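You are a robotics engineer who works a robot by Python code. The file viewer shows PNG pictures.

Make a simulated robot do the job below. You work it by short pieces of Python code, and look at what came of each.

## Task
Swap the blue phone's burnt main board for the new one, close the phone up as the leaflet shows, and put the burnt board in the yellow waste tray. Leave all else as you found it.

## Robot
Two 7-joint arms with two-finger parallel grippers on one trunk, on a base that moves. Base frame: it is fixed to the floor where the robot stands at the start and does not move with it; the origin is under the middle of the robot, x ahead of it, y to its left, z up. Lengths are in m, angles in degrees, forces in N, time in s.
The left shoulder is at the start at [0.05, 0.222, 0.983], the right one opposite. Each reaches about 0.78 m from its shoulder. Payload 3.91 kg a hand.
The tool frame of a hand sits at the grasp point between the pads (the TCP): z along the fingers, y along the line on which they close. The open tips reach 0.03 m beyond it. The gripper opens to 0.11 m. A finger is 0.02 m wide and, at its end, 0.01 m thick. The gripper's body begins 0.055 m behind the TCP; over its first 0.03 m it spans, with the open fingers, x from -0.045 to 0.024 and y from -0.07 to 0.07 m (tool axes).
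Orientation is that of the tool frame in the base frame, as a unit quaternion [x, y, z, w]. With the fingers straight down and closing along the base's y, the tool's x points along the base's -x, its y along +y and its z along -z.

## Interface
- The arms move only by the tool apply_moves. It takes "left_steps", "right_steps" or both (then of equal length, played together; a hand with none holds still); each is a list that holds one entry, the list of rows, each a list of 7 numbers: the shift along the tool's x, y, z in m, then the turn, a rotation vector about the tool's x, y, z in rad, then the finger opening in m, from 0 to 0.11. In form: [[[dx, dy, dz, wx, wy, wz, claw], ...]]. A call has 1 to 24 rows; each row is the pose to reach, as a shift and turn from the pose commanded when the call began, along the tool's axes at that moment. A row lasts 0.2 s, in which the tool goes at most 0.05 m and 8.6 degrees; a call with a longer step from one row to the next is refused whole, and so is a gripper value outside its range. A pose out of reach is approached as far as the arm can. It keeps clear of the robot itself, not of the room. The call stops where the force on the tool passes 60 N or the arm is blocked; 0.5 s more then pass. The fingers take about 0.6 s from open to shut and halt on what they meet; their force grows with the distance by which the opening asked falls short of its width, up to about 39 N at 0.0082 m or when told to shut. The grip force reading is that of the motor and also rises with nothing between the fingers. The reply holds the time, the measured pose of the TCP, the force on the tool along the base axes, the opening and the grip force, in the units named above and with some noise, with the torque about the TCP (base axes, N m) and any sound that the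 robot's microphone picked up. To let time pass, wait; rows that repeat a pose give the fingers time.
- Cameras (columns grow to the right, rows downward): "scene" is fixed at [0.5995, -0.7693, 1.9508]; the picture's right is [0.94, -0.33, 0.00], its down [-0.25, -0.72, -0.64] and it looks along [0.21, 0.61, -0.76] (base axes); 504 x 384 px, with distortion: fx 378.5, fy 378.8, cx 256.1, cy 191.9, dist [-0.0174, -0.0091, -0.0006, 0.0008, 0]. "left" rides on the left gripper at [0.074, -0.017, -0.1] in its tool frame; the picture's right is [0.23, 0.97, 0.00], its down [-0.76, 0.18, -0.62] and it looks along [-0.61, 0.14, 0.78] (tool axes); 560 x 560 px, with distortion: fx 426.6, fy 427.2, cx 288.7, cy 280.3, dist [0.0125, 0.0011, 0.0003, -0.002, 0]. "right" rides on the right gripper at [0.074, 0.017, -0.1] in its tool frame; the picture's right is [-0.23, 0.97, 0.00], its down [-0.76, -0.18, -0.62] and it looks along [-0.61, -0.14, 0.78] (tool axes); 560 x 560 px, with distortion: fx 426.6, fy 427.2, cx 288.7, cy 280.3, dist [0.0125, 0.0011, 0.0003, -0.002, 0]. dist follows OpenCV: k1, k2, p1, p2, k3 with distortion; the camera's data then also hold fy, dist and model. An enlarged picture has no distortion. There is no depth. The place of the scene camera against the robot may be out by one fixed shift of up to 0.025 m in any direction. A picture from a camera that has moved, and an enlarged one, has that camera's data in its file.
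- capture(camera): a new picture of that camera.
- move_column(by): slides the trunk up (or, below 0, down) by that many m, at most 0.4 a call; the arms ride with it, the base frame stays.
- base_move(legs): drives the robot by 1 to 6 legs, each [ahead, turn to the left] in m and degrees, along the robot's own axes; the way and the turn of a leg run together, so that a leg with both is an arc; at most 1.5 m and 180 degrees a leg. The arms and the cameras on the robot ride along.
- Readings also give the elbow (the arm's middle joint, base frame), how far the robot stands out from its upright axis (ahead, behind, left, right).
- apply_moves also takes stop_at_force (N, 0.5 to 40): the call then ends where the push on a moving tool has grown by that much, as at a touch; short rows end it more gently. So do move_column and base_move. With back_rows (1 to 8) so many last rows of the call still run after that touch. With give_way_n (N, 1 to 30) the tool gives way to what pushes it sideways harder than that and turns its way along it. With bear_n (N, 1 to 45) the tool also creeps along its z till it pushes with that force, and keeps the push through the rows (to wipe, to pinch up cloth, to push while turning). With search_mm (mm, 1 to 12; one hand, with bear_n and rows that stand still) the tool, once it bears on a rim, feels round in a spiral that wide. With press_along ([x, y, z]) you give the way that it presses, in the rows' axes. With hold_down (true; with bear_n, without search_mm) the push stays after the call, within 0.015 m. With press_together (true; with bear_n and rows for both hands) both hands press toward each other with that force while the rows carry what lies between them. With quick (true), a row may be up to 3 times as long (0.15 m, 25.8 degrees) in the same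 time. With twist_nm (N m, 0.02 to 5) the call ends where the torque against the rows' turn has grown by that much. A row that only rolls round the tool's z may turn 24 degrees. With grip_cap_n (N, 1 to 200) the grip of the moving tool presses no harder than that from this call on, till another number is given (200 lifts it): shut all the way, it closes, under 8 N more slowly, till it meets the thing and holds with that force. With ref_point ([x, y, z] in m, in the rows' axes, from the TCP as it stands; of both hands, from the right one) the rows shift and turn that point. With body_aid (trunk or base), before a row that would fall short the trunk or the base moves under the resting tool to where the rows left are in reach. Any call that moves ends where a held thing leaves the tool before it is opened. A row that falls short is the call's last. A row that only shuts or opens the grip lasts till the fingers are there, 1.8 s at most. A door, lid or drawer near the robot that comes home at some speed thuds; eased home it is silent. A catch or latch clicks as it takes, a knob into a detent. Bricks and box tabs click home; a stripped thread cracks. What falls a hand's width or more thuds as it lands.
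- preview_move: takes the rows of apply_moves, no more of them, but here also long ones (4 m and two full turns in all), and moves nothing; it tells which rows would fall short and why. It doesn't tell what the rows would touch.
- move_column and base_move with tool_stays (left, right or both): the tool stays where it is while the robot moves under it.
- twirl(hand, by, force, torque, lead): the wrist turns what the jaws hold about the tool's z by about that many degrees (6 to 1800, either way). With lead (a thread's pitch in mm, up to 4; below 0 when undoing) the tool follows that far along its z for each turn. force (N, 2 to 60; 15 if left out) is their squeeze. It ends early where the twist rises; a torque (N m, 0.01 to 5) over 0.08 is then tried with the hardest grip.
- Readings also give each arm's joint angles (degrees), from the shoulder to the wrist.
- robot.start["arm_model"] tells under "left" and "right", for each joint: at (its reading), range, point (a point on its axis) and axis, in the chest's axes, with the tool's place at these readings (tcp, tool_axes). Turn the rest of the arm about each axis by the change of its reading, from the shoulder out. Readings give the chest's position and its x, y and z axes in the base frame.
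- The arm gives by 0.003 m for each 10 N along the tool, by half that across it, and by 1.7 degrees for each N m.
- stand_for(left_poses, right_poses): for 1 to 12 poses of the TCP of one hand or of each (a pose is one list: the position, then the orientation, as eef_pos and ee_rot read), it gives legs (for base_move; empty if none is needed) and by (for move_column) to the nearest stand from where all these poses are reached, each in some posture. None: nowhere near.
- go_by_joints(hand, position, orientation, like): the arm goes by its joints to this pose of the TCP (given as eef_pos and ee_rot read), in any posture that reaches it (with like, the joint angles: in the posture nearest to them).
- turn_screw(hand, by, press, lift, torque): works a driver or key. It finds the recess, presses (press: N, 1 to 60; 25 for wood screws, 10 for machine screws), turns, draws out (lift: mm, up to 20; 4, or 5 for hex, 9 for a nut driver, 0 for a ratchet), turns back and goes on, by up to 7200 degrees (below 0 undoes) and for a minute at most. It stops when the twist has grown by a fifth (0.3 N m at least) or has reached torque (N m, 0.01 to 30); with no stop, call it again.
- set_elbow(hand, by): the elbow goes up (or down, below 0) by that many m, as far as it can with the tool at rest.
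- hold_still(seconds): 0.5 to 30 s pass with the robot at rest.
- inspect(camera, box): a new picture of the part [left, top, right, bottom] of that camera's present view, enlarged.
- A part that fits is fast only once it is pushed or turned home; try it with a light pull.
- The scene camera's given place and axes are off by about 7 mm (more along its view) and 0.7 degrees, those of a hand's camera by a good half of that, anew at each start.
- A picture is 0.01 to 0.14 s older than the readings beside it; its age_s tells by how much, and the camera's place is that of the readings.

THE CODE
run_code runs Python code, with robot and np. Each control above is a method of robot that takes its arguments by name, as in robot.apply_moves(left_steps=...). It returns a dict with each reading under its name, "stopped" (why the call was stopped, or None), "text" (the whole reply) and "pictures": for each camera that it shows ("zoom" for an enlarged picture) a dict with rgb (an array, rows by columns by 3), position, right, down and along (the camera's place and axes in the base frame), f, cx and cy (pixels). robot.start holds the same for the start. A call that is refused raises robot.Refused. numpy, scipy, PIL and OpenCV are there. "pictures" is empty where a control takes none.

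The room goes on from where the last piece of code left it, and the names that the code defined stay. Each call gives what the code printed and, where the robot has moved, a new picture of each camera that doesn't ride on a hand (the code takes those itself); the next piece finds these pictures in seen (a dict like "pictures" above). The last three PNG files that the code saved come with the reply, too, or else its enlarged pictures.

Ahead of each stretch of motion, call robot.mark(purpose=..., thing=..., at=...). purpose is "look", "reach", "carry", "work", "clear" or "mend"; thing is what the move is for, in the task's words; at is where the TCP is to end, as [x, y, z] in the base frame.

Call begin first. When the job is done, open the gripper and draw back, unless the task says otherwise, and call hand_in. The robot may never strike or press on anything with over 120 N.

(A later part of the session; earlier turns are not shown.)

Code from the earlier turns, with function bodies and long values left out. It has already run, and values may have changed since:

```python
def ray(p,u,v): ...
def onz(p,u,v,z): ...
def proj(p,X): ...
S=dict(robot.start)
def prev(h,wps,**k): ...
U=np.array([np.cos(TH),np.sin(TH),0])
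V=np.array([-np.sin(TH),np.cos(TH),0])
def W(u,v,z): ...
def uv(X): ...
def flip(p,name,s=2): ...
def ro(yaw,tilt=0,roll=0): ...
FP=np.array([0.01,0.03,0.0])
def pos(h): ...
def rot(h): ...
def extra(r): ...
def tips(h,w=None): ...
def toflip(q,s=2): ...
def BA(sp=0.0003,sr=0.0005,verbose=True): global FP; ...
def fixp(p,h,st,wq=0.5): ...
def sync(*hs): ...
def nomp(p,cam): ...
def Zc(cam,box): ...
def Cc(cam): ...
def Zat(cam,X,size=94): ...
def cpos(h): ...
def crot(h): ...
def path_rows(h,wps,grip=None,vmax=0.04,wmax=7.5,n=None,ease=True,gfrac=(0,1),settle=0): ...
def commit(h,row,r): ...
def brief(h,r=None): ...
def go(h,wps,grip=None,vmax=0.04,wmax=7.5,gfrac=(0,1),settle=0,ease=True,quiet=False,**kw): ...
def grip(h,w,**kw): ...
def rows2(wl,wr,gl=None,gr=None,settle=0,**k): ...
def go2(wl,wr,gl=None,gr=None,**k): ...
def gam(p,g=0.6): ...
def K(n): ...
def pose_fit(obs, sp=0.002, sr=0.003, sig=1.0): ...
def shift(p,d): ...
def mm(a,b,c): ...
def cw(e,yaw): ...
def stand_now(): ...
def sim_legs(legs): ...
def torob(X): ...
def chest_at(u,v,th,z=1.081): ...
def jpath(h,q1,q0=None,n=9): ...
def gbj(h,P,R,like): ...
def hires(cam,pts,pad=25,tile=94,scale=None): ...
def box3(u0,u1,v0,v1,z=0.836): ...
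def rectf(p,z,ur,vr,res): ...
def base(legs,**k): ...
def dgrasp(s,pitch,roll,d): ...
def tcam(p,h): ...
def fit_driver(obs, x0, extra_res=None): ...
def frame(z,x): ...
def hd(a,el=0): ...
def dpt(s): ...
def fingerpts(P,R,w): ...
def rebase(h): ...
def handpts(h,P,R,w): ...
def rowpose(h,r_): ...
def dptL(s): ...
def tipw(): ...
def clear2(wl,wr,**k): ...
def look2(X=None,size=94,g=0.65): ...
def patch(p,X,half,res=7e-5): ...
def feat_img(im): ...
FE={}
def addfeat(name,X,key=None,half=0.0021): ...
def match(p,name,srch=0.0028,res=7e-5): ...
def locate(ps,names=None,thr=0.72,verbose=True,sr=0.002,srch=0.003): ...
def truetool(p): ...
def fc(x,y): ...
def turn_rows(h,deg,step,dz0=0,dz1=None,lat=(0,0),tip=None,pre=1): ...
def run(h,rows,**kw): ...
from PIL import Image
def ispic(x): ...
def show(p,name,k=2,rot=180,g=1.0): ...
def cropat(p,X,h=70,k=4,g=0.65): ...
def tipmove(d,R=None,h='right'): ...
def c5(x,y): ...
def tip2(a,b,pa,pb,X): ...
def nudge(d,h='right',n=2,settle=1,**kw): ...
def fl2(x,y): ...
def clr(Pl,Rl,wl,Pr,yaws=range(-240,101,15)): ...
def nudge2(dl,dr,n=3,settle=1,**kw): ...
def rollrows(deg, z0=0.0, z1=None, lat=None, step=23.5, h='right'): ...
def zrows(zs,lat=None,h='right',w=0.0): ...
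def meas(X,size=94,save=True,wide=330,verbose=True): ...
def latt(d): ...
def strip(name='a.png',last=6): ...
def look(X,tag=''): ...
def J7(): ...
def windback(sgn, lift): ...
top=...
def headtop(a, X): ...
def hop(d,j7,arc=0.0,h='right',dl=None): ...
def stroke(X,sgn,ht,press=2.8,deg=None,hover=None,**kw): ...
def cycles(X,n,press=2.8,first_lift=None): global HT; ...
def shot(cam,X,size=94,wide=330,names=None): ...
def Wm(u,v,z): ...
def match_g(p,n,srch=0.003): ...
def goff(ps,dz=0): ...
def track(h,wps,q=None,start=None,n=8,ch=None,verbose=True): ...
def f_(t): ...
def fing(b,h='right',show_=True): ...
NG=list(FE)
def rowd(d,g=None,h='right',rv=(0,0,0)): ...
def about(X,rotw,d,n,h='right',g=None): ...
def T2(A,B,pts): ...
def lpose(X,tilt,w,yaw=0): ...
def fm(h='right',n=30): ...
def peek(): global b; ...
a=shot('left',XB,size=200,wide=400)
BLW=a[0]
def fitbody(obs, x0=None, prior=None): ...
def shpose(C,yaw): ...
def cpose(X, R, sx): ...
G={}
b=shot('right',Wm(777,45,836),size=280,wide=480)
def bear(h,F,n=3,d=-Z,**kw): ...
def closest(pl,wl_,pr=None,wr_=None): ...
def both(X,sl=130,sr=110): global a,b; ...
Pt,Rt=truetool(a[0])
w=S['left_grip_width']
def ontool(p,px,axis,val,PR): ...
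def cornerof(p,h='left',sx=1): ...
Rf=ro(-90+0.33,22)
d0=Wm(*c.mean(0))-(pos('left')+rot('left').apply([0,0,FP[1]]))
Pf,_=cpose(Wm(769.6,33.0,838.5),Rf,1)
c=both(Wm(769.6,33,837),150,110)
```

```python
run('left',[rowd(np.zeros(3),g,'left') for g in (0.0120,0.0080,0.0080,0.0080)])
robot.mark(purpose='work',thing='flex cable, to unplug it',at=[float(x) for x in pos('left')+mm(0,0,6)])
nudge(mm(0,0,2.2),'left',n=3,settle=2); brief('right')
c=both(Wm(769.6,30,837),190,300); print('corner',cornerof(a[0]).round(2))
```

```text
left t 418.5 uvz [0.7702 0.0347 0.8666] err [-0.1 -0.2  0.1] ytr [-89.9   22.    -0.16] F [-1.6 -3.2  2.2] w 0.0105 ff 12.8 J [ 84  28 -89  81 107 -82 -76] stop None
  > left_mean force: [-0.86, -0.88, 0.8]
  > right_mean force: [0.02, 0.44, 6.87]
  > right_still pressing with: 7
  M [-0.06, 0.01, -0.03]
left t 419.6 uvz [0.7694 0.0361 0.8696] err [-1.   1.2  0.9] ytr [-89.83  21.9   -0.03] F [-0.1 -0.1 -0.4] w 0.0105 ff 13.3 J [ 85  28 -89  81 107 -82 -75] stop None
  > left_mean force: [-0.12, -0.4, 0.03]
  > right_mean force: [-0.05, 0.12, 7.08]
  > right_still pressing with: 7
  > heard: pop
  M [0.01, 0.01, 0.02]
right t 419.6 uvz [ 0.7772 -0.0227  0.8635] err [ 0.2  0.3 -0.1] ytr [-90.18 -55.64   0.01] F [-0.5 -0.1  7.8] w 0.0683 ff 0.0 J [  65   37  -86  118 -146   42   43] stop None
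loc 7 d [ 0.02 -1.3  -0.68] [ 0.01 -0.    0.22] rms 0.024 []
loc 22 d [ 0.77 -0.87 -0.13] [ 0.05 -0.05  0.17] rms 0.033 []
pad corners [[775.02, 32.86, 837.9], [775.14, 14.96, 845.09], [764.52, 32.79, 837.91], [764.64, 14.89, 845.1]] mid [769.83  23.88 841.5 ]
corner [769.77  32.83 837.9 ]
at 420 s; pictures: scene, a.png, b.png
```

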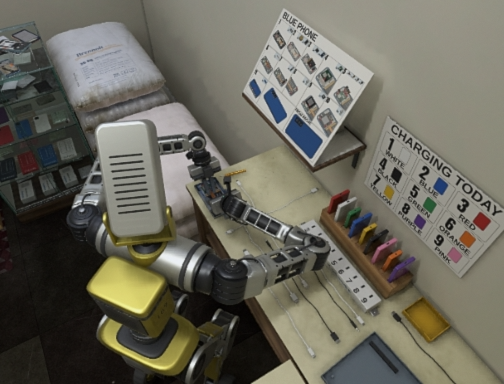

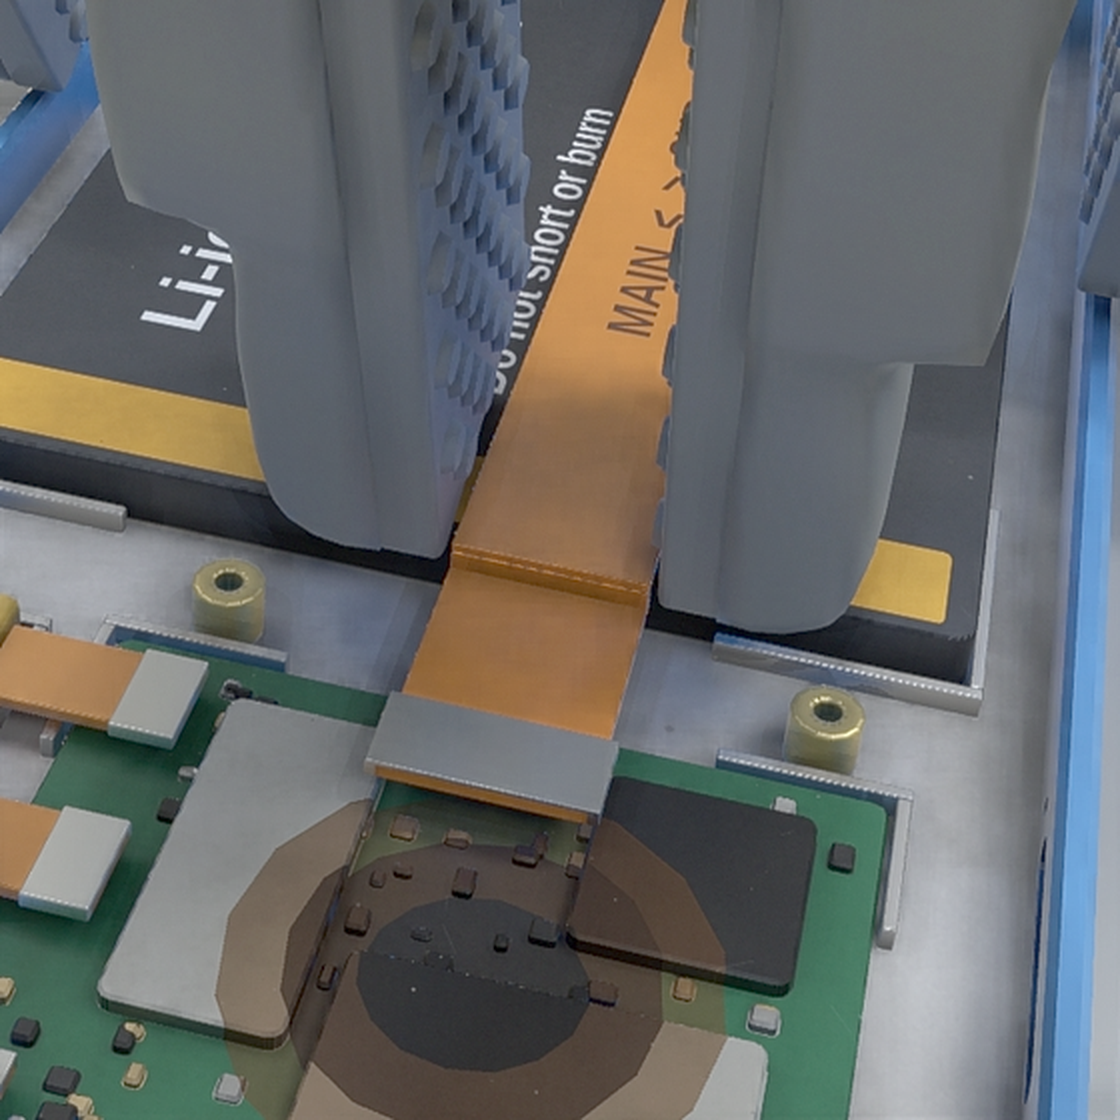

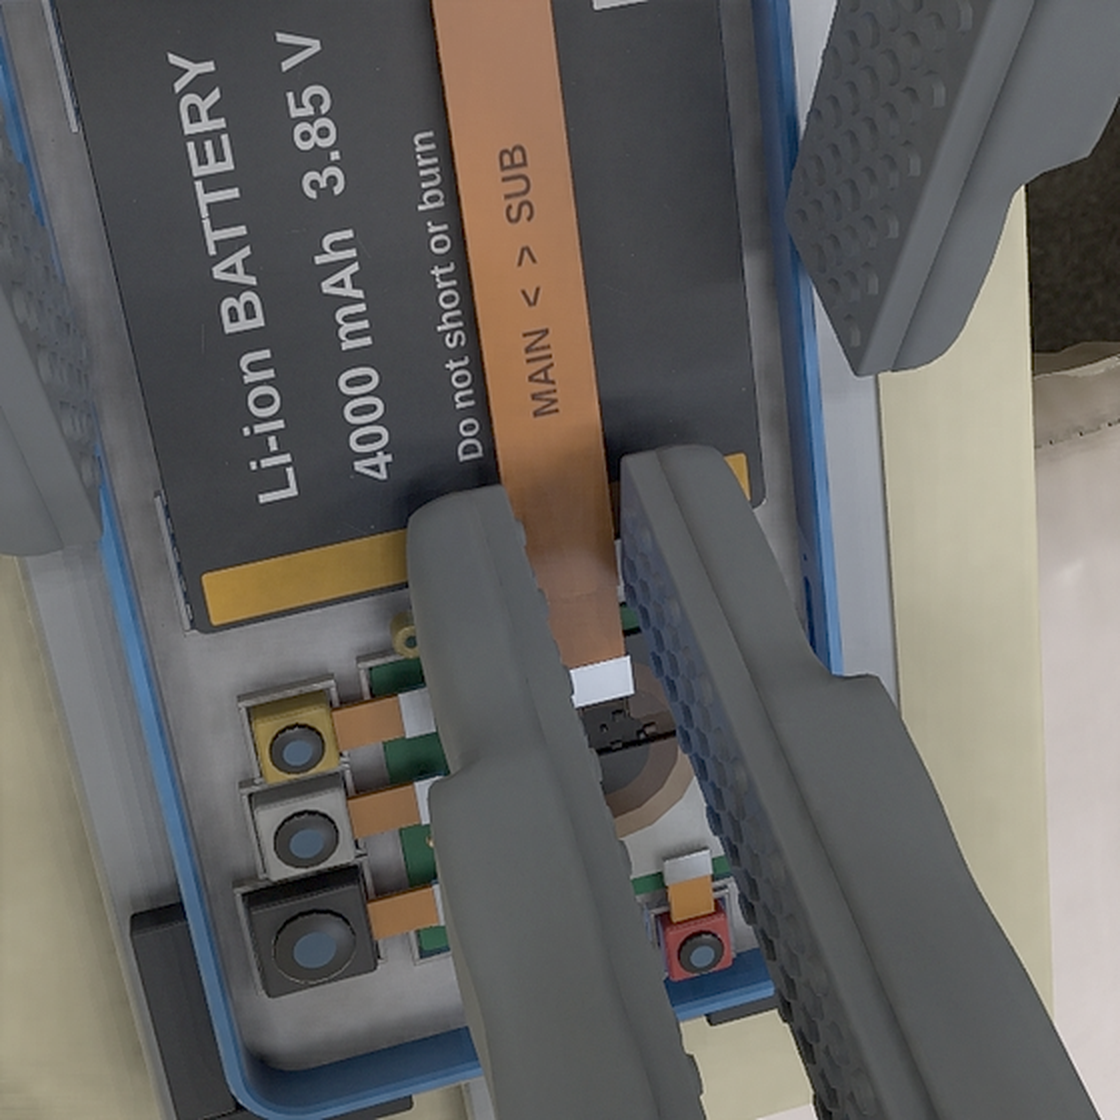

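```python
for nm,p,z in(('usbC tip',(590,170),0.8225),('body-u',(636,207),0.820),('body-u2',(800,220),0.820),('cable',(1115,218),0.8215),('drv tip',(188,300),0.822),('drv',(405,5),0.825)): print(nm,(uv(onz(BLW,*fl2(*p),z))*1000).round(1))
s=Cc('scene'); T_=top if False else None
import cv2
def ortho(p,u0,u1,v0,v1,z,k=3):
    vs=np.arange(v1,v0,-1/k); us=np.arange(u1,u0,-1/k); Vv,Uu=np.meshgrid(vs,us)
    X=np.outer(Uu.ravel(),U)/1000+np.outer(Vv.ravel(),V)/1000+np.array([0,0,z/1000]); q=proj(p,X).astype(np.float32).reshape(*Uu.shape,2)
    return cv2.remap(gam(p,0.65)['rgb'],q[...,0],q[...,1],cv2.INTER_CUBIC)
zs=Zat('scene',W(0.92,0.02,0.82),size=110); Image.fromarray(ortho(zs,700,1100,-160,160,820,3)).save('a.png')
```

```text
usbC tip [892.8  47.4 822.5]
body-u [887.3  40.7 820. ]
body-u2 [887.9  17.4 820. ]
cable [894.9 -28.6 821.5]
drv tip [844.9  99.7 822. ]
drv [943.   75.5 825. ]
at 420 s; pictures: a.png
```

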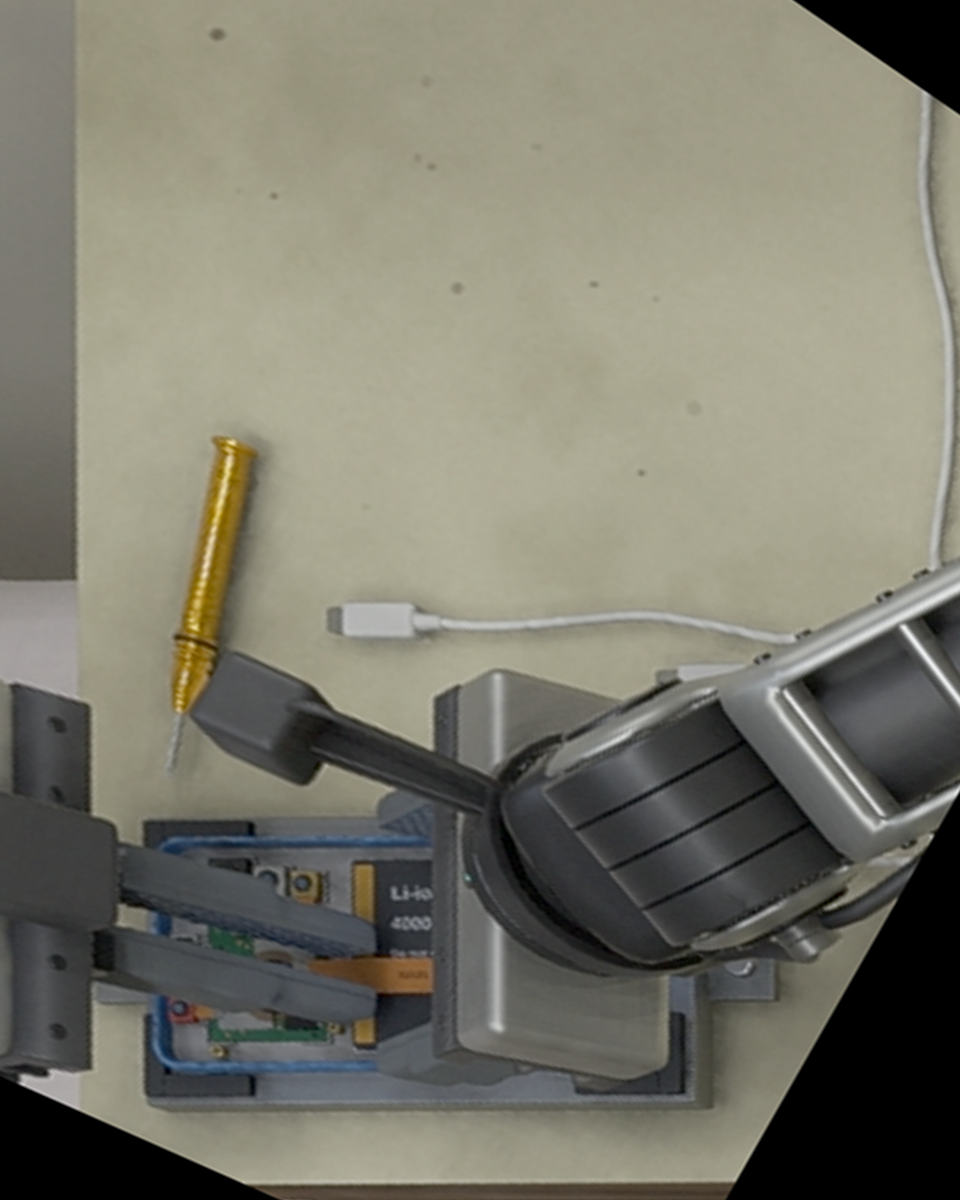

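```python
rebase('left'); p0=pos('left'); R_=rot('left')
PF=cpose(Wm(857,42,821.2),R_,1)[0]
wl=[(p0+mm(0,3,12),None,0.012),(p0+mm(3,24,48),None,0.025),(p0+mm(45,28,58),None,0.03),(PF+mm(-2,12,55),None,0.03),(PF+mm(0,2,20),None,0.025),(PF+mm(0,0,3.5),None,0.012)]
track('left',[(w[0],R_) for w in wl]); r=prev('left',wl)
if 'every row is in reach' in r['text']:
    robot.mark(purpose='carry',thing='flex cable, to the bench beside the jig',at=[float(x) for x in PF])
    go('left',wl)
    z=Zat('left',pos('left')+R_.apply([0,0,0.03]),size=260); flip(gam(z,0.65),'a.png',2)
    print((uv(pos('left')-PF)*1000).round(1))
```

```text
left [0.769 0.039 0.882] J [ 86  29 -88  81 108 -84 -76] err 0.0 elb [0.49 0.17 1.06] wr [0.77 0.11 1.06]
left [0.772 0.06  0.918] J [ 89  29 -86  77 110 -88 -78] err 0.0 elb [0.49 0.17 1.08] wr [0.77 0.13 1.09]
left [0.814 0.064 0.928] J [ 91  20 -86  62 110 -91 -83] err 0.0 elb [0.53 0.14 1.09] wr [0.81 0.13 1.1 ]
left [0.855 0.056 0.907] J [ 89   9 -87  45 109 -91 -90] err 0.0 elb [0.57 0.11 1.08] wr [0.85 0.13 1.08]
left [0.857 0.046 0.872] J [ 86   8 -88  46 108 -88 -90] err 0.0 elb [0.57 0.1  1.06] wr [0.86 0.12 1.05]
left [0.857 0.044 0.856] J [ 84   8 -89  46 108 -86 -90] err 0.0 elb [0.57 0.1  1.05] wr [0.86 0.11 1.03]
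9 every row is in reach
left t 421.8 uvz [0.8569 0.0436 0.8545] err [-0.1 -0.5 -1.2] ytr [-89.86  21.9   -0.14] F [ 0.  -0.3 -0.4] w 0.0105 ff 13.0 J [ 84   8 -89  46 108 -86 -90] stop None
  > right_still pressing with: 7
[-0.1 -0.5  2.3]
at 422 s; pictures: scene, a.png
```

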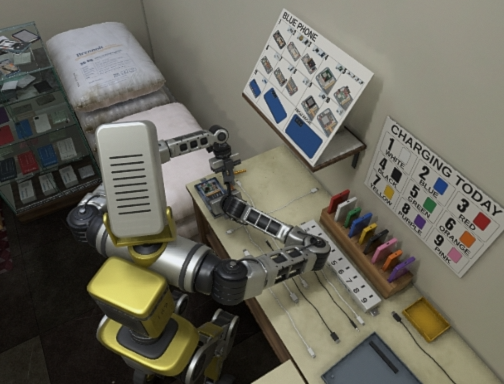

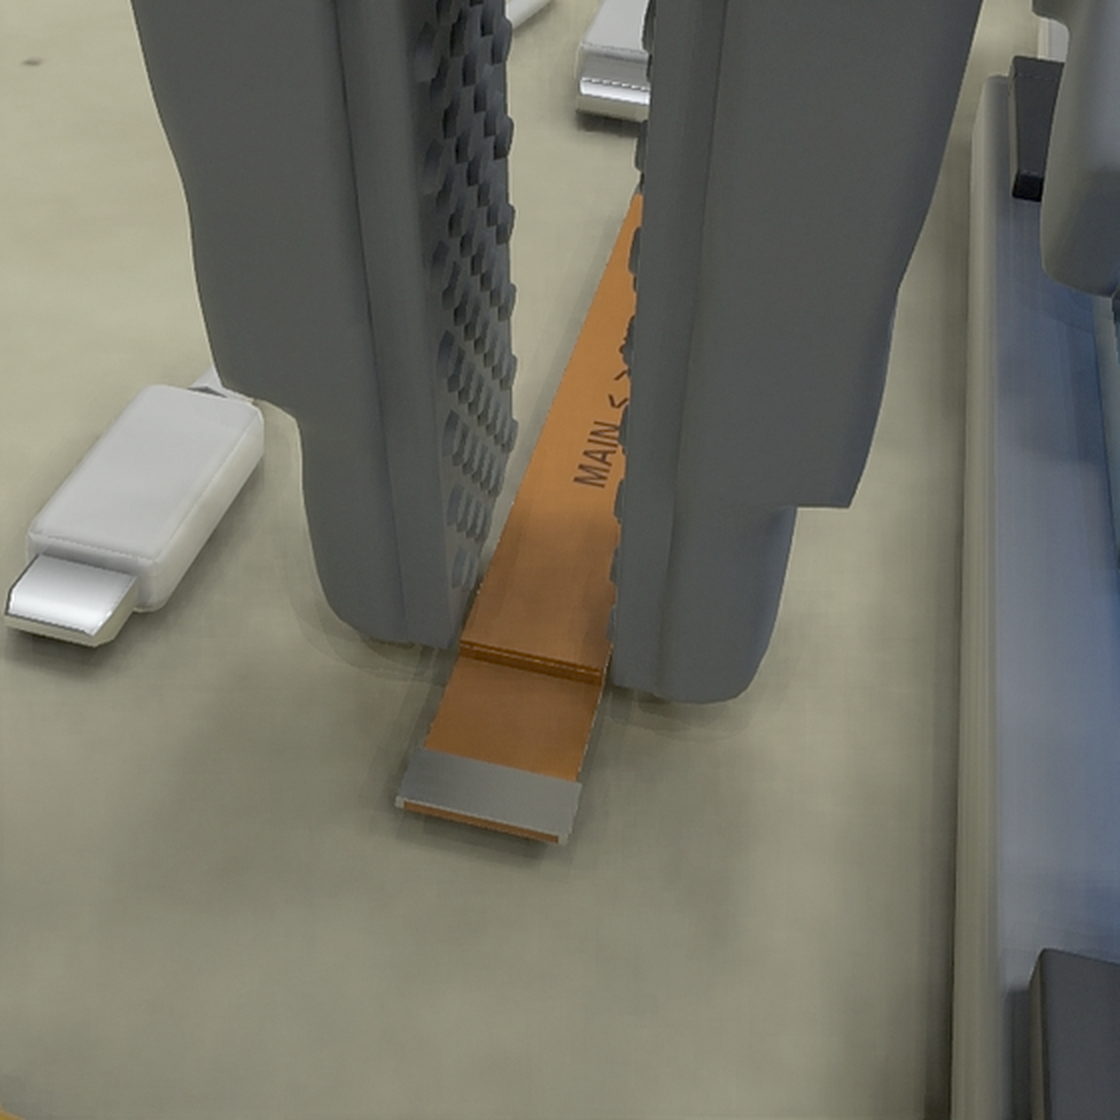

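```python
nudge(mm(0,0,-4.5),'left',n=6,settle=1,stop_at_force=2)
FLEX_PUT=(pos('left'),rot('left')); print((uv(pos('left')-PF)*1000).round(1))
zb=Zat('left',pos('left')+R_.apply([0,0,0.03]),size=260); FLEXP0=zb
robot.mark(purpose='clear',thing='flex cable on the bench',at=[float(x) for x in pos('left')+mm(0,0,25)])
run('left',[rowd(np.zeros(3),g,'left') for g in (0.012,0.017)])
z=Zat('left',pos('left')+R_.apply([0,0,0.03]),size=260); flip(gam(z,0.65),'a.png',2); FLEXP1=z
print({k:(uv(v[0])*1000).round(1).tolist() for k,v in FE.items()}); print(NG); print([type(x) for x in FE['e0']],[getattr(x,'shape',x) for x in FE['e0']])
```

```text
CMD reset left
left t 423.5 uvz [0.8577 0.0433 0.8521] err [0. 0. 0.] ytr [-89.77  21.89  -0.09] F [-0.6  0.2  0. ] w 0.0105 ff 12.6 J [ 84   8 -89  46 108 -86 -90] stop stopped in row 6 (left hand): the force on the tool changed by as much as was asked; the commanded pose now lies on the row's line, as far along as the tool got
  > right_still pressing with: 7
  > stopped in row 6 (left hand): the force on the tool changed by as much as was asked; the commanded pose now lies on the row's line, as far along as the tool got
  M [0.02, 0.03, -0.02]
[ 0.7 -0.7 -0.1]
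left t 424.2 uvz [0.8577 0.0439 0.8525] err [-0.   0.5  0.4] ytr [-89.75  21.86  -0.06] F [-1.3 -0.5 -0.2] w 0.0174 ff 0.0 J [ 84   8 -89  46 108 -86 -90] stop None
  > left_mean force: [-0.12, 0.29, -0.09]
  > right_mean force: [-0.05, -0.23, 7.37]
  > right_still pressing with: 7
  M [0.0, 0.0, 0.03]
{'y1': [806.7, 28.3, 836.6], 'y3': [748.6, 21.9, 836.6], 'y4': [806.9, 22.3, 836.6], 't0': [799.0, 12.5, 836.6], 't1': [798.5, 3.0, 836.6], 't2': [798.5, -6.0, 836.6], 't3': [798.5, -15.0, 836.6], 't4': [788.5, 12.5, 836.6], 't5': [788.5, 3.0, 836.6], 't6': [788.5, -6.0, 836.6], 't7': [788.5, -15.0, 836.6], 't8': [758.5, -29.0, 836.6], 't9': [753.5, -29.0, 836.6], 't10': [758.5, -34.0, 836.6], 't11': [753.5, -34.0, 836.6], 'e0': [782.8, 82.6, 835.2], 'e1': [773.9, 82.6, 835.2], 'e2': [782.8, 87.6, 835.2], 'e3': [773.9, 87.6, 835.2]}
['y1', 'y3', 'y4', 't0', 't1', 't2', 't3', 't4', 't5', 't6', 't7', 't8', 't9', 't10', 't11', 'e0', 'e1', 'e2', 'e3']
[<class 'numpy.ndarray'>, <class 'numpy.ndarray'>, <class 'float'>] [(3,), (41, 41), 0.0014]
at 424 s; pictures: scene, a.png
```

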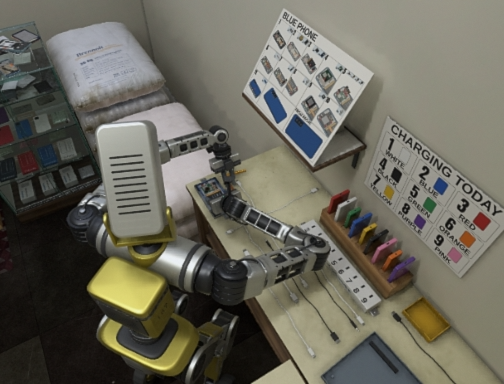

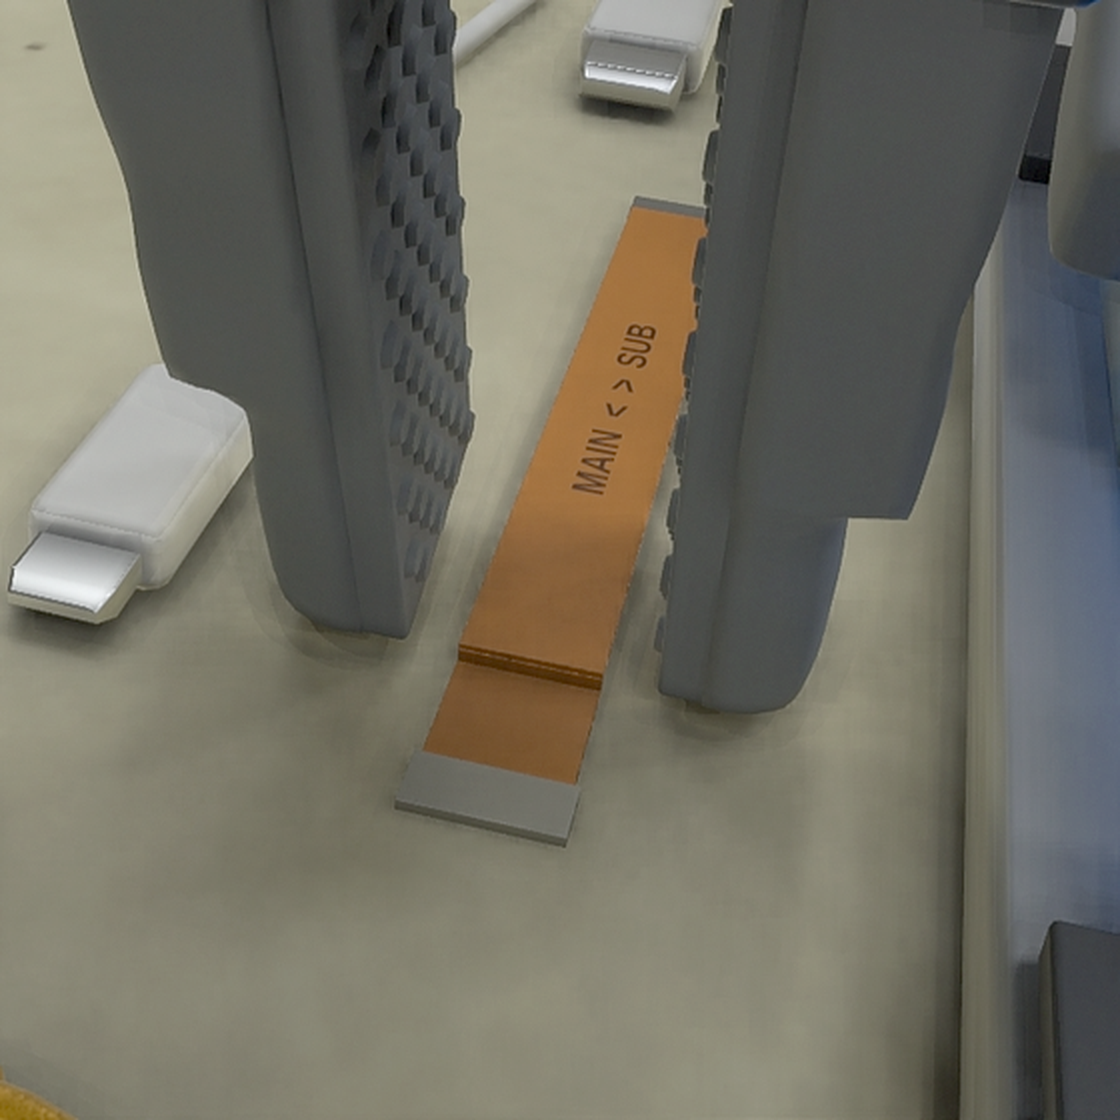

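```python
def addfe(n,p,X,half=0.0014): FE[n]=(X,feat_img(patch(p,X,half)),half)
q1=shot('right',Wm(770,36,836),size=150,wide=480); q2=shot('right',Wm(762,70,836),size=150,wide=480); q3=shot('right',Wm(778,5,836),size=170,wide=480)
def centre_dark(p,X):
    im=patch(p,X,0.0012).astype(float).mean(2); m=np.clip(np.percentile(im,22)-im,0,None); yy,xx=np.indices(im.shape); n=(im.shape[0]-1)/2
    return X+W(-((m*yy).sum()/m.sum()-n)*7e-5,-((m*xx).sum()/m.sum()-n)*7e-5,0)
for n,p,k in(('b1',q2[0],'boss1'),('b2',q1[0],'boss2'),('b3',q1[0],'boss3')):
    X=G[k].copy(); X[2]=0.83565; X=centre_dark(p,X); print(n,uv(X)*1000); addfe(n,p,X,0.00125)
addfe('y2',q1[0],Wm(748.5,28.1,836.6))
for i,v in enumerate((14,7,0,-8)): addfe('d%d'%i,q3[0],Wm(779.3,v,836.6),0.0018)
for n,X,p in(('c0',Wm(773.2,74.8,834.3),q2[0]),('c1',Wm(753.4,74.7,834.3),q2[0]),('c2',Wm(783.6,63,834.3),q2[0])): addfe(n,p,X)
NG=NG+['b1','b2','b3','y2','d0','d1','d2','d3']
OR=ortho(shot('right',Wm(777,50,836),size=300,wide=480)[0],735,820,0,100,836.3,11); Image.fromarray(OR).save('a.png')
def wedge(X,t=35): return cpose(X,ro(-180+0.33,-t),-1)
CAMG=wedge(Wm(808.0,70.6,834.9),33)
rebase('left'); p0=pos('left')
wl=[(p0+mm(0,3,14),None,0.014),(W(0.835,0.068,0.895),ro(-115,10)),(CAMG[0]+mm(3,4,25),ro(-165,-25)),(CAMG[0]+mm(0,0,7),CAMG[1],0.015)]
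track('left',[(w[0],w[1] or rot('left')) if w[1] is None else w[:2] for w in wl]); clear2(wl,[(cpos('right'),None)],gl=0.018); prev('left',wl); closest(CAMG,0.018)
```

```text
loc 18 d [ 1.06 -0.63 -0.05] [-0.07  0.02  0.21] rms 0.037 []
loc 20 d [ 1.16 -0.79 -0.13] [-0.01  0.07  0.22] rms 0.046 []
loc 25 d [ 0.76 -0.61 -0.02] [-0.05 -0.08  0.2 ] rms 0.037 []
b1 [745.8327  74.1122 835.65  ]
b2 [753.8061  35.6691 835.65  ]
b3 [786.7601  35.8804 835.65  ]
loc 45 d [ 0.79 -0.82 -0.26] [ 0.04 -0.06  0.21] rms 0.043 []
left [0.858 0.047 0.866] J [ 86   8 -89  46 108 -87 -90] err 0.0 elb [0.57 0.1  1.06] wr [0.86 0.12 1.04]
left [0.835 0.068 0.895] J [  91   11  -92   55  102  -92 -108] err 0.0 elb [0.56 0.11 1.08] wr [0.85 0.1  1.08]
left [0.803 0.075 0.89 ] J [  93   33  -97  100   73  -67 -130] err 0.0 elb [0.47 0.18 1.09] wr [0.73 0.05 1.06]
left [0.8   0.071 0.872] J [  89   39  -98  105   68  -54 -143] err 0.0 elb [0.44 0.19 1.07] wr [0.7  0.07 1.03]
[(0.029, 0.83), (0.029, 0.841), (0.036, 0.851), (0.045, 0.86), (0.048, 0.864), (0.046, 0.864), (0.046, 0.864), (0.045, 0.863), (0.044, 0.862), (0.034, 0.861), (0.031, 0.86), (0.028, 0.859), (0.032, 0.859), (0.037, 0.854), (0.039, 0.846), (0.038, 0.841)]
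16 every row is in reach
min 0.0322 L [-24.  70. -55.] R [ 10. -34.   0.]
at 424 s; pictures: scene, a.png
```

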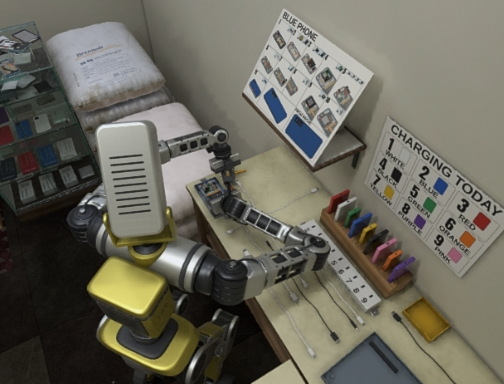

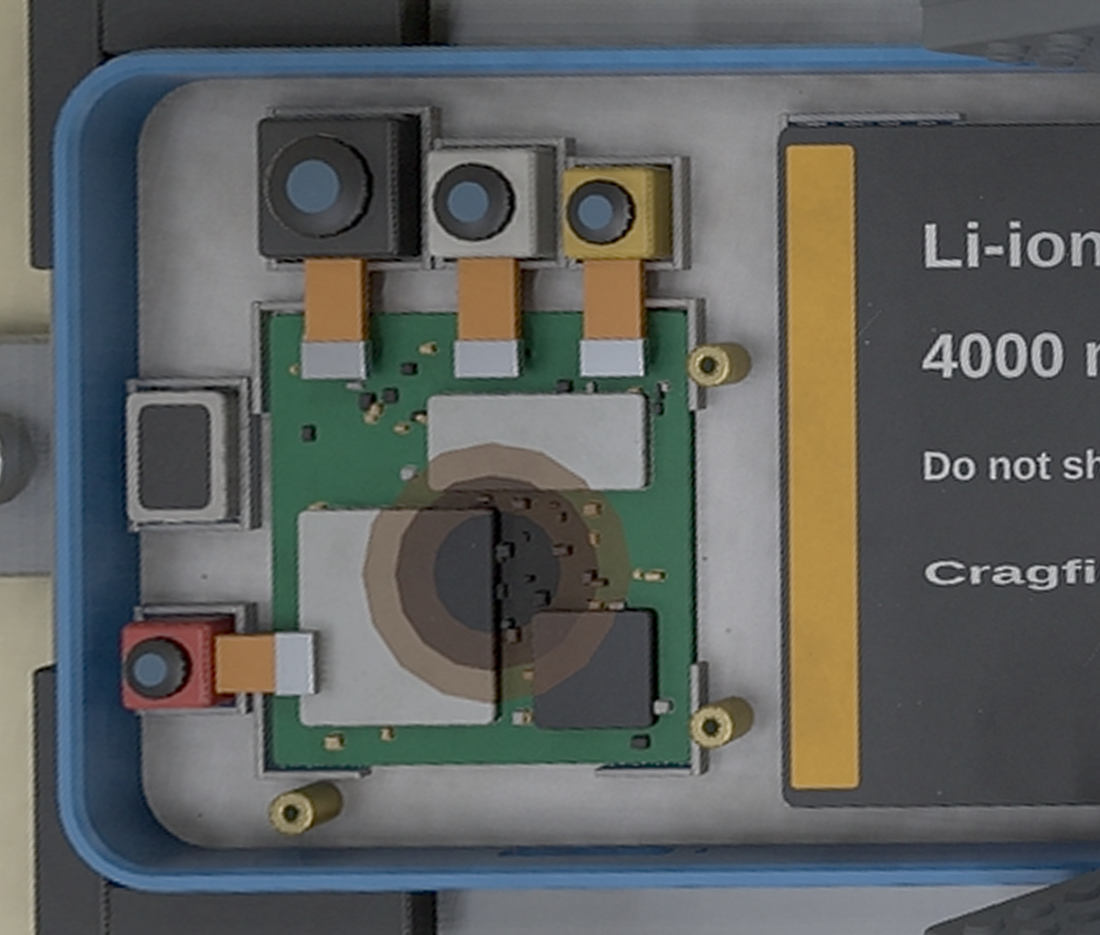

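```python
CAMG=wedge(Wm(807.6,70.6,835.0),33)
wl=[(p0+mm(0,3,14),None,0.014),(W(0.835,0.068,0.895),ro(-115,10)),(CAMG[0]+mm(3,4,25),ro(-165,-25)),(CAMG[0]+mm(0,0,6),CAMG[1],0.015)]
robot.mark(purpose='reach',thing='large black camera on the burnt board',at=[float(x) for x in CAMG[0]])
go('left',wl,grip=0.0168); brief('right')
NC=NG+['c0','c1','c2']
def both(X,sl=130,sr=110,names=None):
    global a,b
    a=shot('left',X,size=sl,wide=540,names=names or NC); b=shot('right',X,size=sr,wide=480,names=names or NC)
    flip(gam(a[0],0.65),'a.png',2); flip(gam(b[0],0.65),'b.png',2); return fing(a[0],'left')
c=both(Wm(805,68,838),150,110); print('corner',cornerof(a[0],'left',-1).round(2))
```

```text
left t 427.8 uvz [0.7993 0.07   0.8714] err [-0.3 -0.5  0.4] ytr [-179.63  -32.95   -0.11] F [ 0.4 -0.3 -0.6] w 0.0174 ff 0.0 J [  90   39  -99  105   69  -54 -143] stop None
  > right_still pressing with: 7
right t 427.8 uvz [ 0.7773 -0.0231  0.8636] err [ 0.3 -0.1  0. ] ytr [-90.2  -55.59  -0.04] F [ 1.  -0.8  6.2] w 0.0683 ff 0.0 J [  66   37  -85  119 -145   44   42] stop None
loc 17 d [ 0.18 -1.15 -0.12] [0.13 0.03 0.05] rms 0.041 []
loc 27 d [ 0.76 -0.65 -0.18] [-0.06 -0.1   0.11] rms 0.05 []
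pad corners [[823.69, 60.69, 851.67], [807.5, 60.61, 841.18], [823.56, 78.09, 851.75], [807.38, 78.01, 841.26]] mid [815.53  69.35 846.46]
corner [807.44  69.31 841.22]
at 428 s; pictures: scene, a.png, b.png
```

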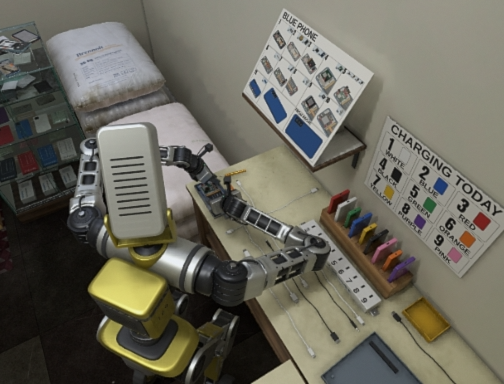

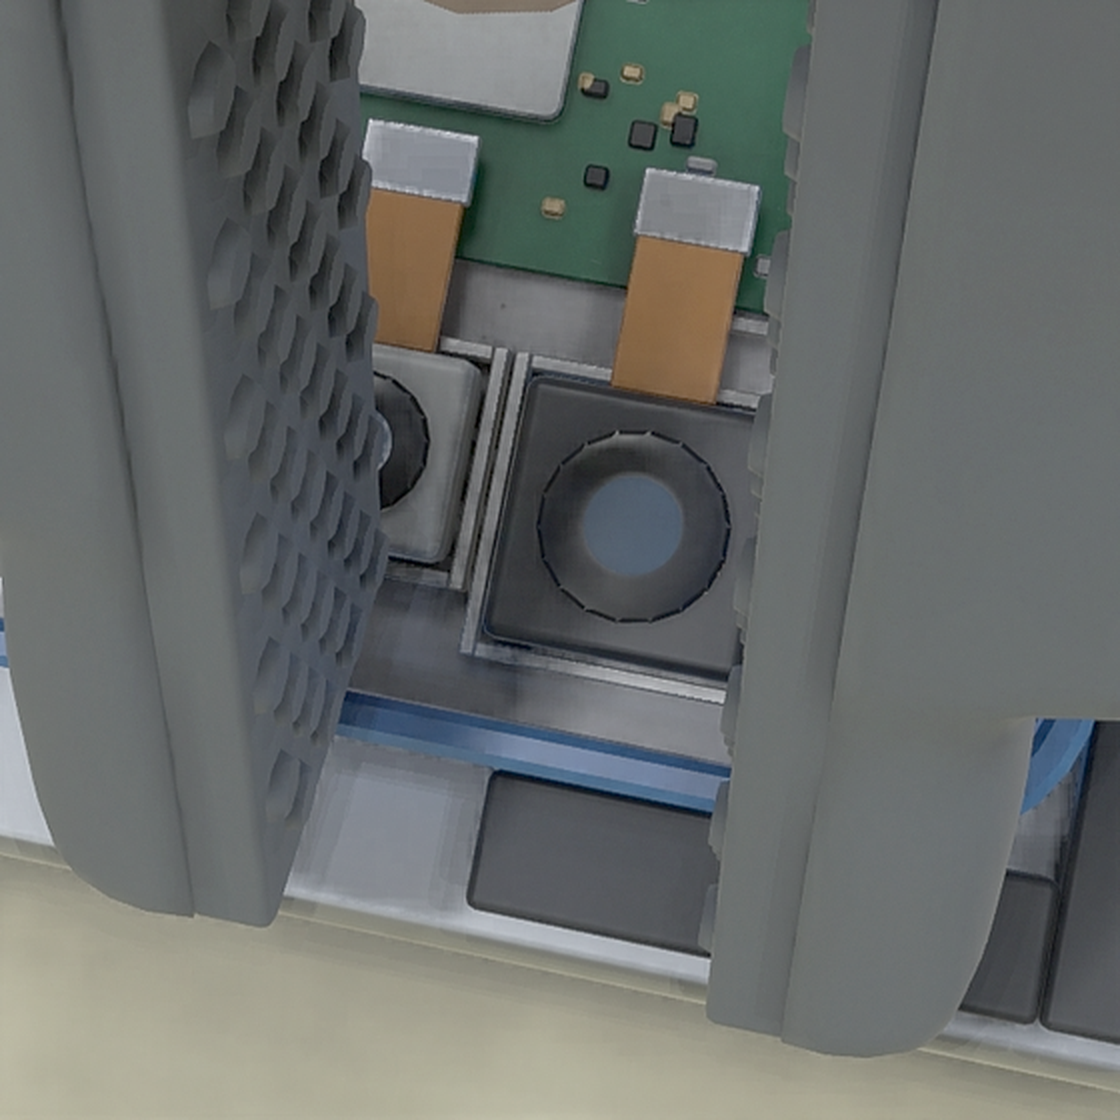

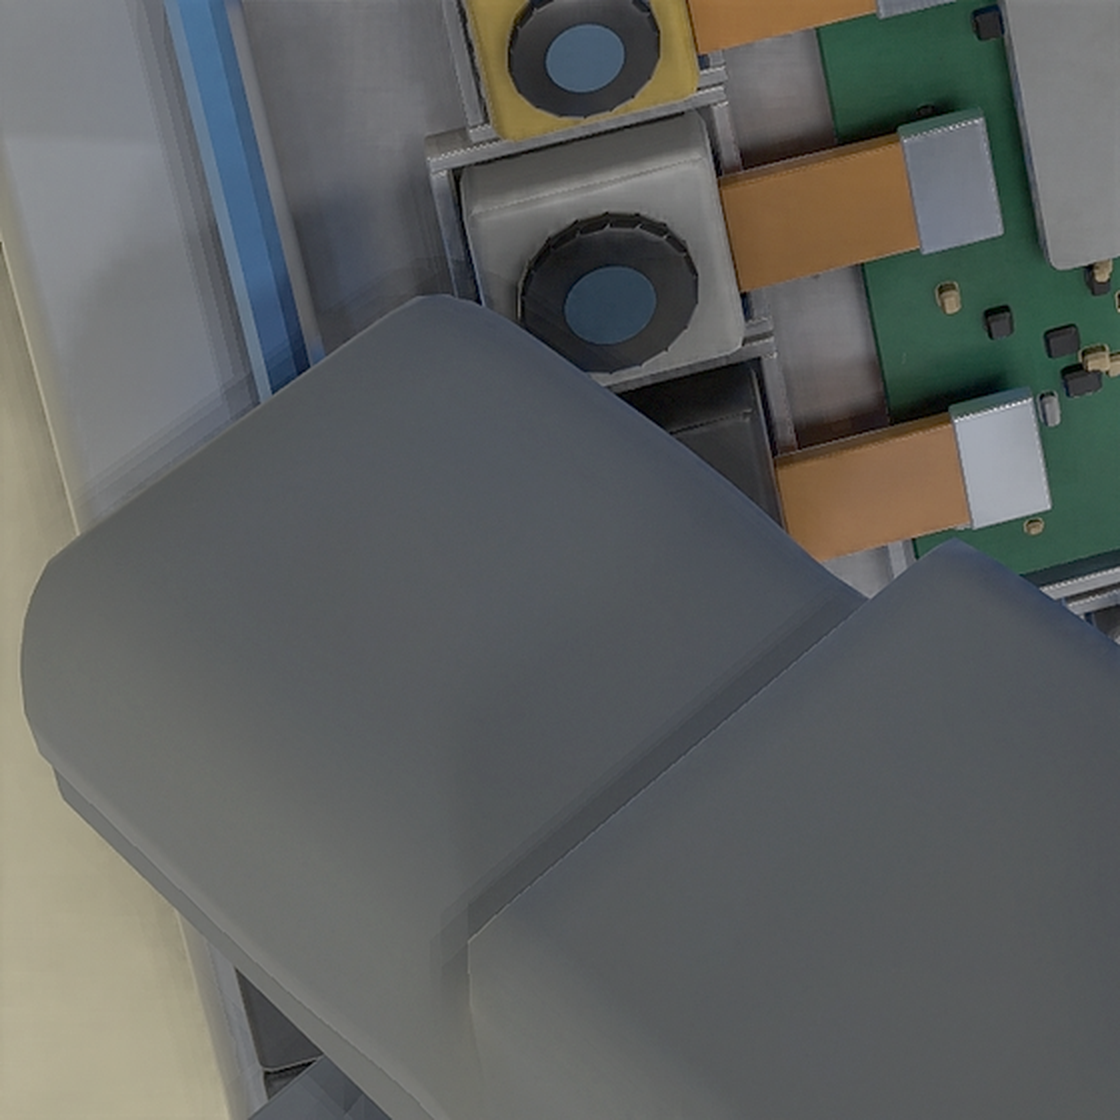

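```python
nudge(mm(0.2,1.2,-4.0),'left',n=2,settle=0)
a=shot('left',Wm(805,68,838),size=150,wide=540,names=NC); cc=cornerof(a[0],'left',-1); print('corner',cc.round(2))
e=cc-np.array([807.6,70.6,835.0])
if abs(e[0])<0.9 and abs(e[1])<1.3:
    nudge(mm(-0.7*e[0],-0.7*e[1],-e[2]-1.8),'left',n=5,settle=1,stop_at_force=2)
c=both(Wm(805,68,838),150,110); print('corner',cornerof(a[0],'left',-1).round(2))
```

```text
left t 428.5 uvz [0.8003 0.07   0.8663] err [ 0.5 -1.7 -0.7] ytr [-179.61  -32.92    0.01] F [-0.5  0.3  0. ] w 0.0174 ff 0.1 J [  90   39  -99  104   68  -53 -143] stop None
  > right_still pressing with: 7
  M [0.0, -0.02, -0.03]
loc 15 d [ 0.48 -0.49  0.58] [0.03 0.06 0.15] rms 0.042 []
corner [808.65  69.68 836.84]
loc 15 d [ 0.48 -0.49  0.57] [0.02 0.06 0.15] rms 0.041 []
loc 28 d [ 0.71 -0.68 -0.24] [-0.05 -0.08  0.11] rms 0.052 ['c2']
pad corners [[824.93, 61.12, 847.3], [808.73, 60.98, 836.83], [824.77, 78.52, 847.31], [808.57, 78.37, 836.84]] mid [816.75  69.75 842.07]
corner [808.65  69.67 836.83]
at 429 s; pictures: scene, a.png, b.png
```

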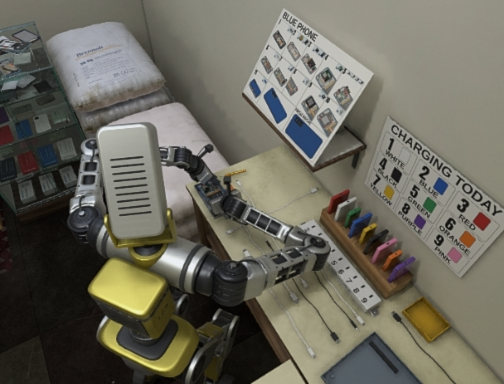

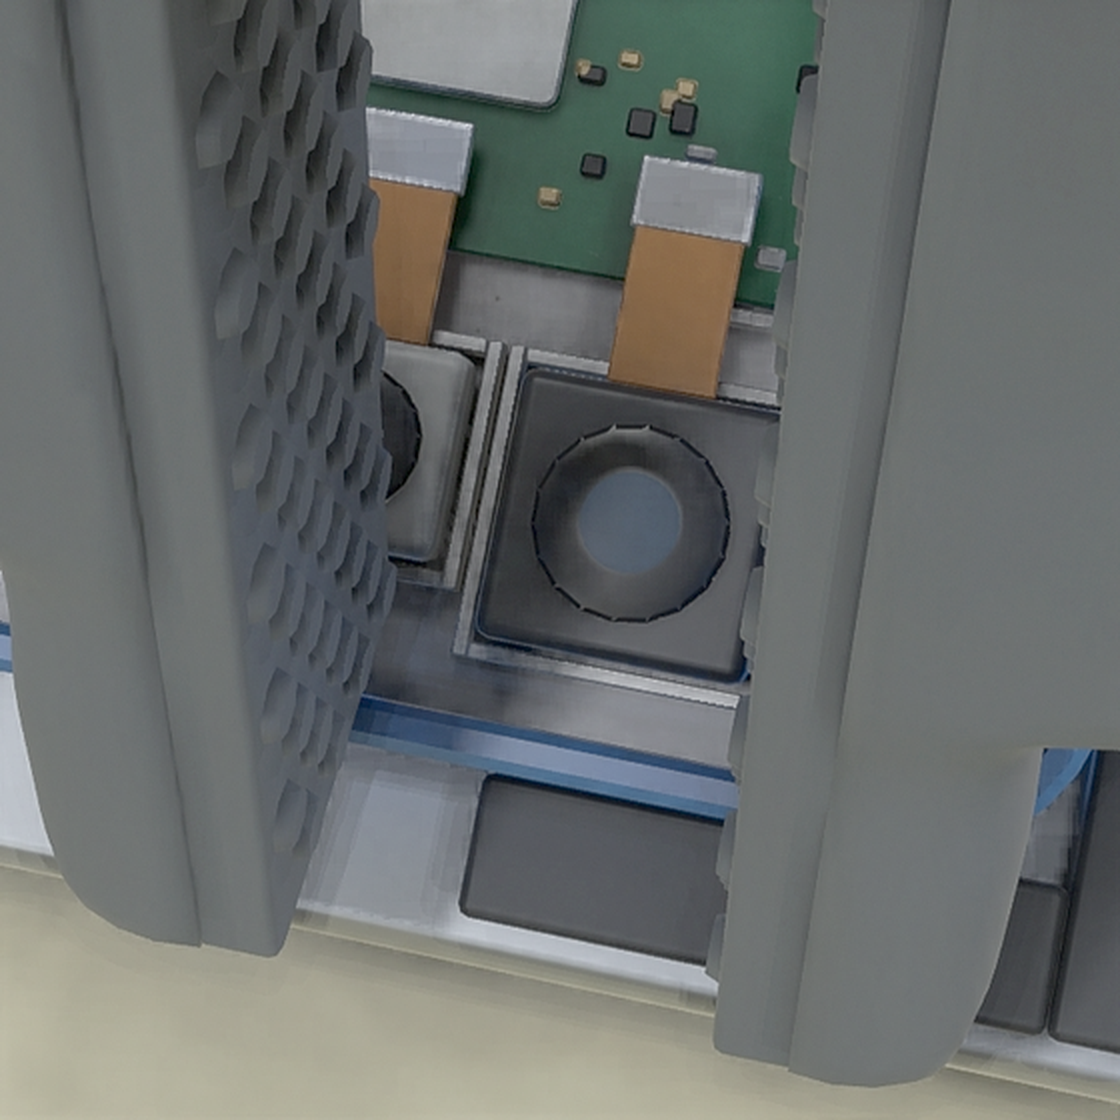

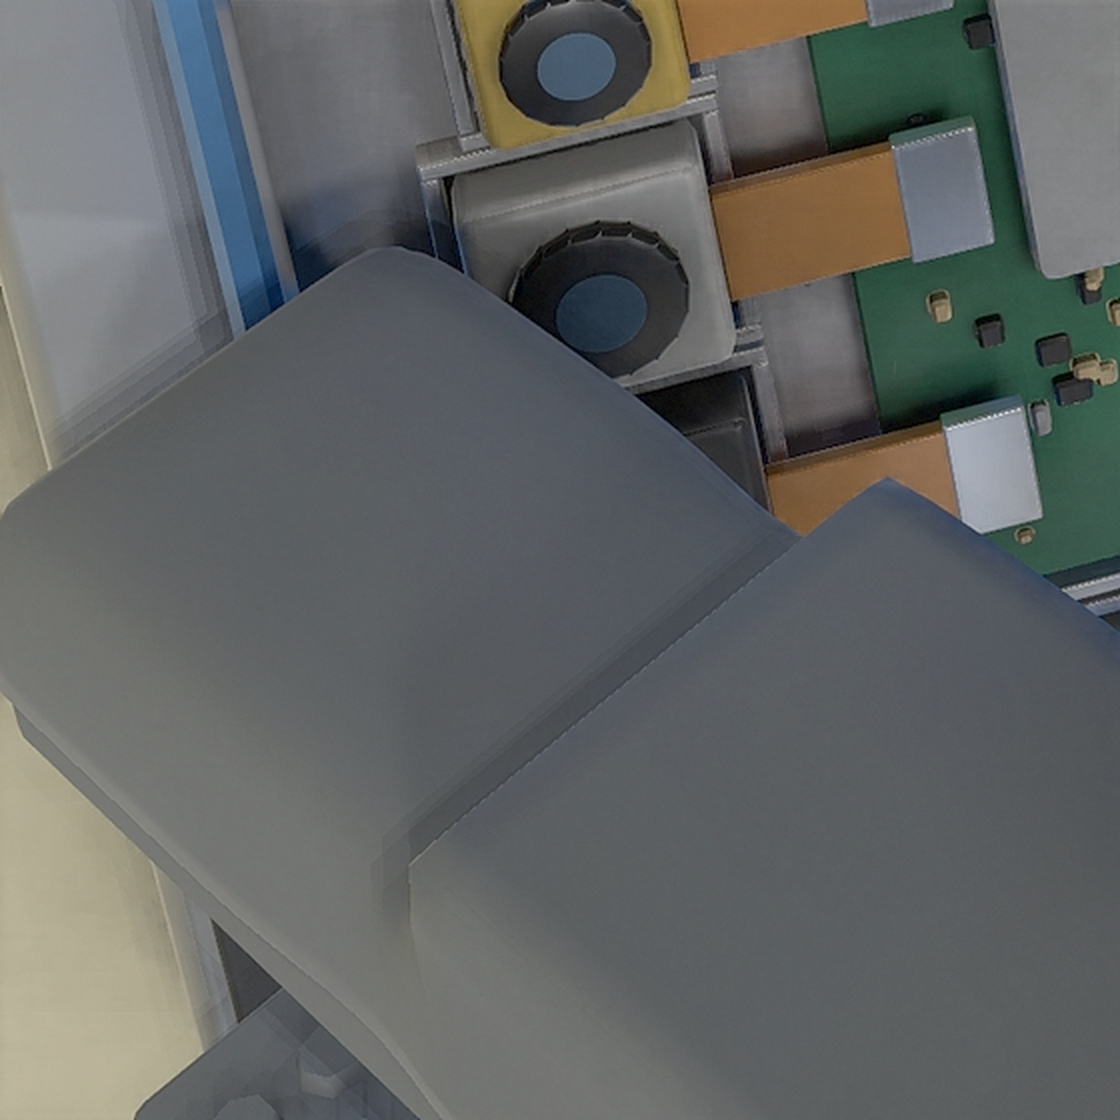

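```python
nudge(mm(-1.5,0.7,-2.8),'left',n=5,settle=1,stop_at_force=2.2)
c=both(Wm(805,68,838),150,110); print('corner',cornerof(a[0],'left',-1).round(2))
```

```text
CMD reset left
left t 430.0 uvz [0.7988 0.0717 0.8649] err [0. 0. 0.] ytr [-179.52  -32.91   -0.04] F [ 1.2 -0.   0.3] w 0.0174 ff 0.1 J [  90   39  -99  104   68  -53 -143] stop stopped in row 5 (left hand): the force on the tool changed by as much as was asked; the commanded pose now lies on the row's line, as far along as the tool got
  > right_still pressing with: 7
  > heard: pop
  > stopped in row 5 (left hand): the force on the tool changed by as much as was asked; the commanded pose now lies on the row's line, as far along as the tool got
  M [0.03, -0.01, -0.01]
loc 15 d [ 0.91 -0.96  0.44] [-0.    0.04  0.12] rms 0.039 []
loc 27 d [ 0.76 -0.76 -0.27] [-0.01 -0.08  0.1 ] rms 0.05 []
pad corners [[823.87, 62.33, 845.77], [807.66, 62.17, 835.3], [823.68, 79.73, 845.78], [807.48, 79.57, 835.31]] mid [815.67  70.95 840.54]
corner [807.57  70.87 835.3 ]
at 430 s; pictures: scene, a.png, b.png
```

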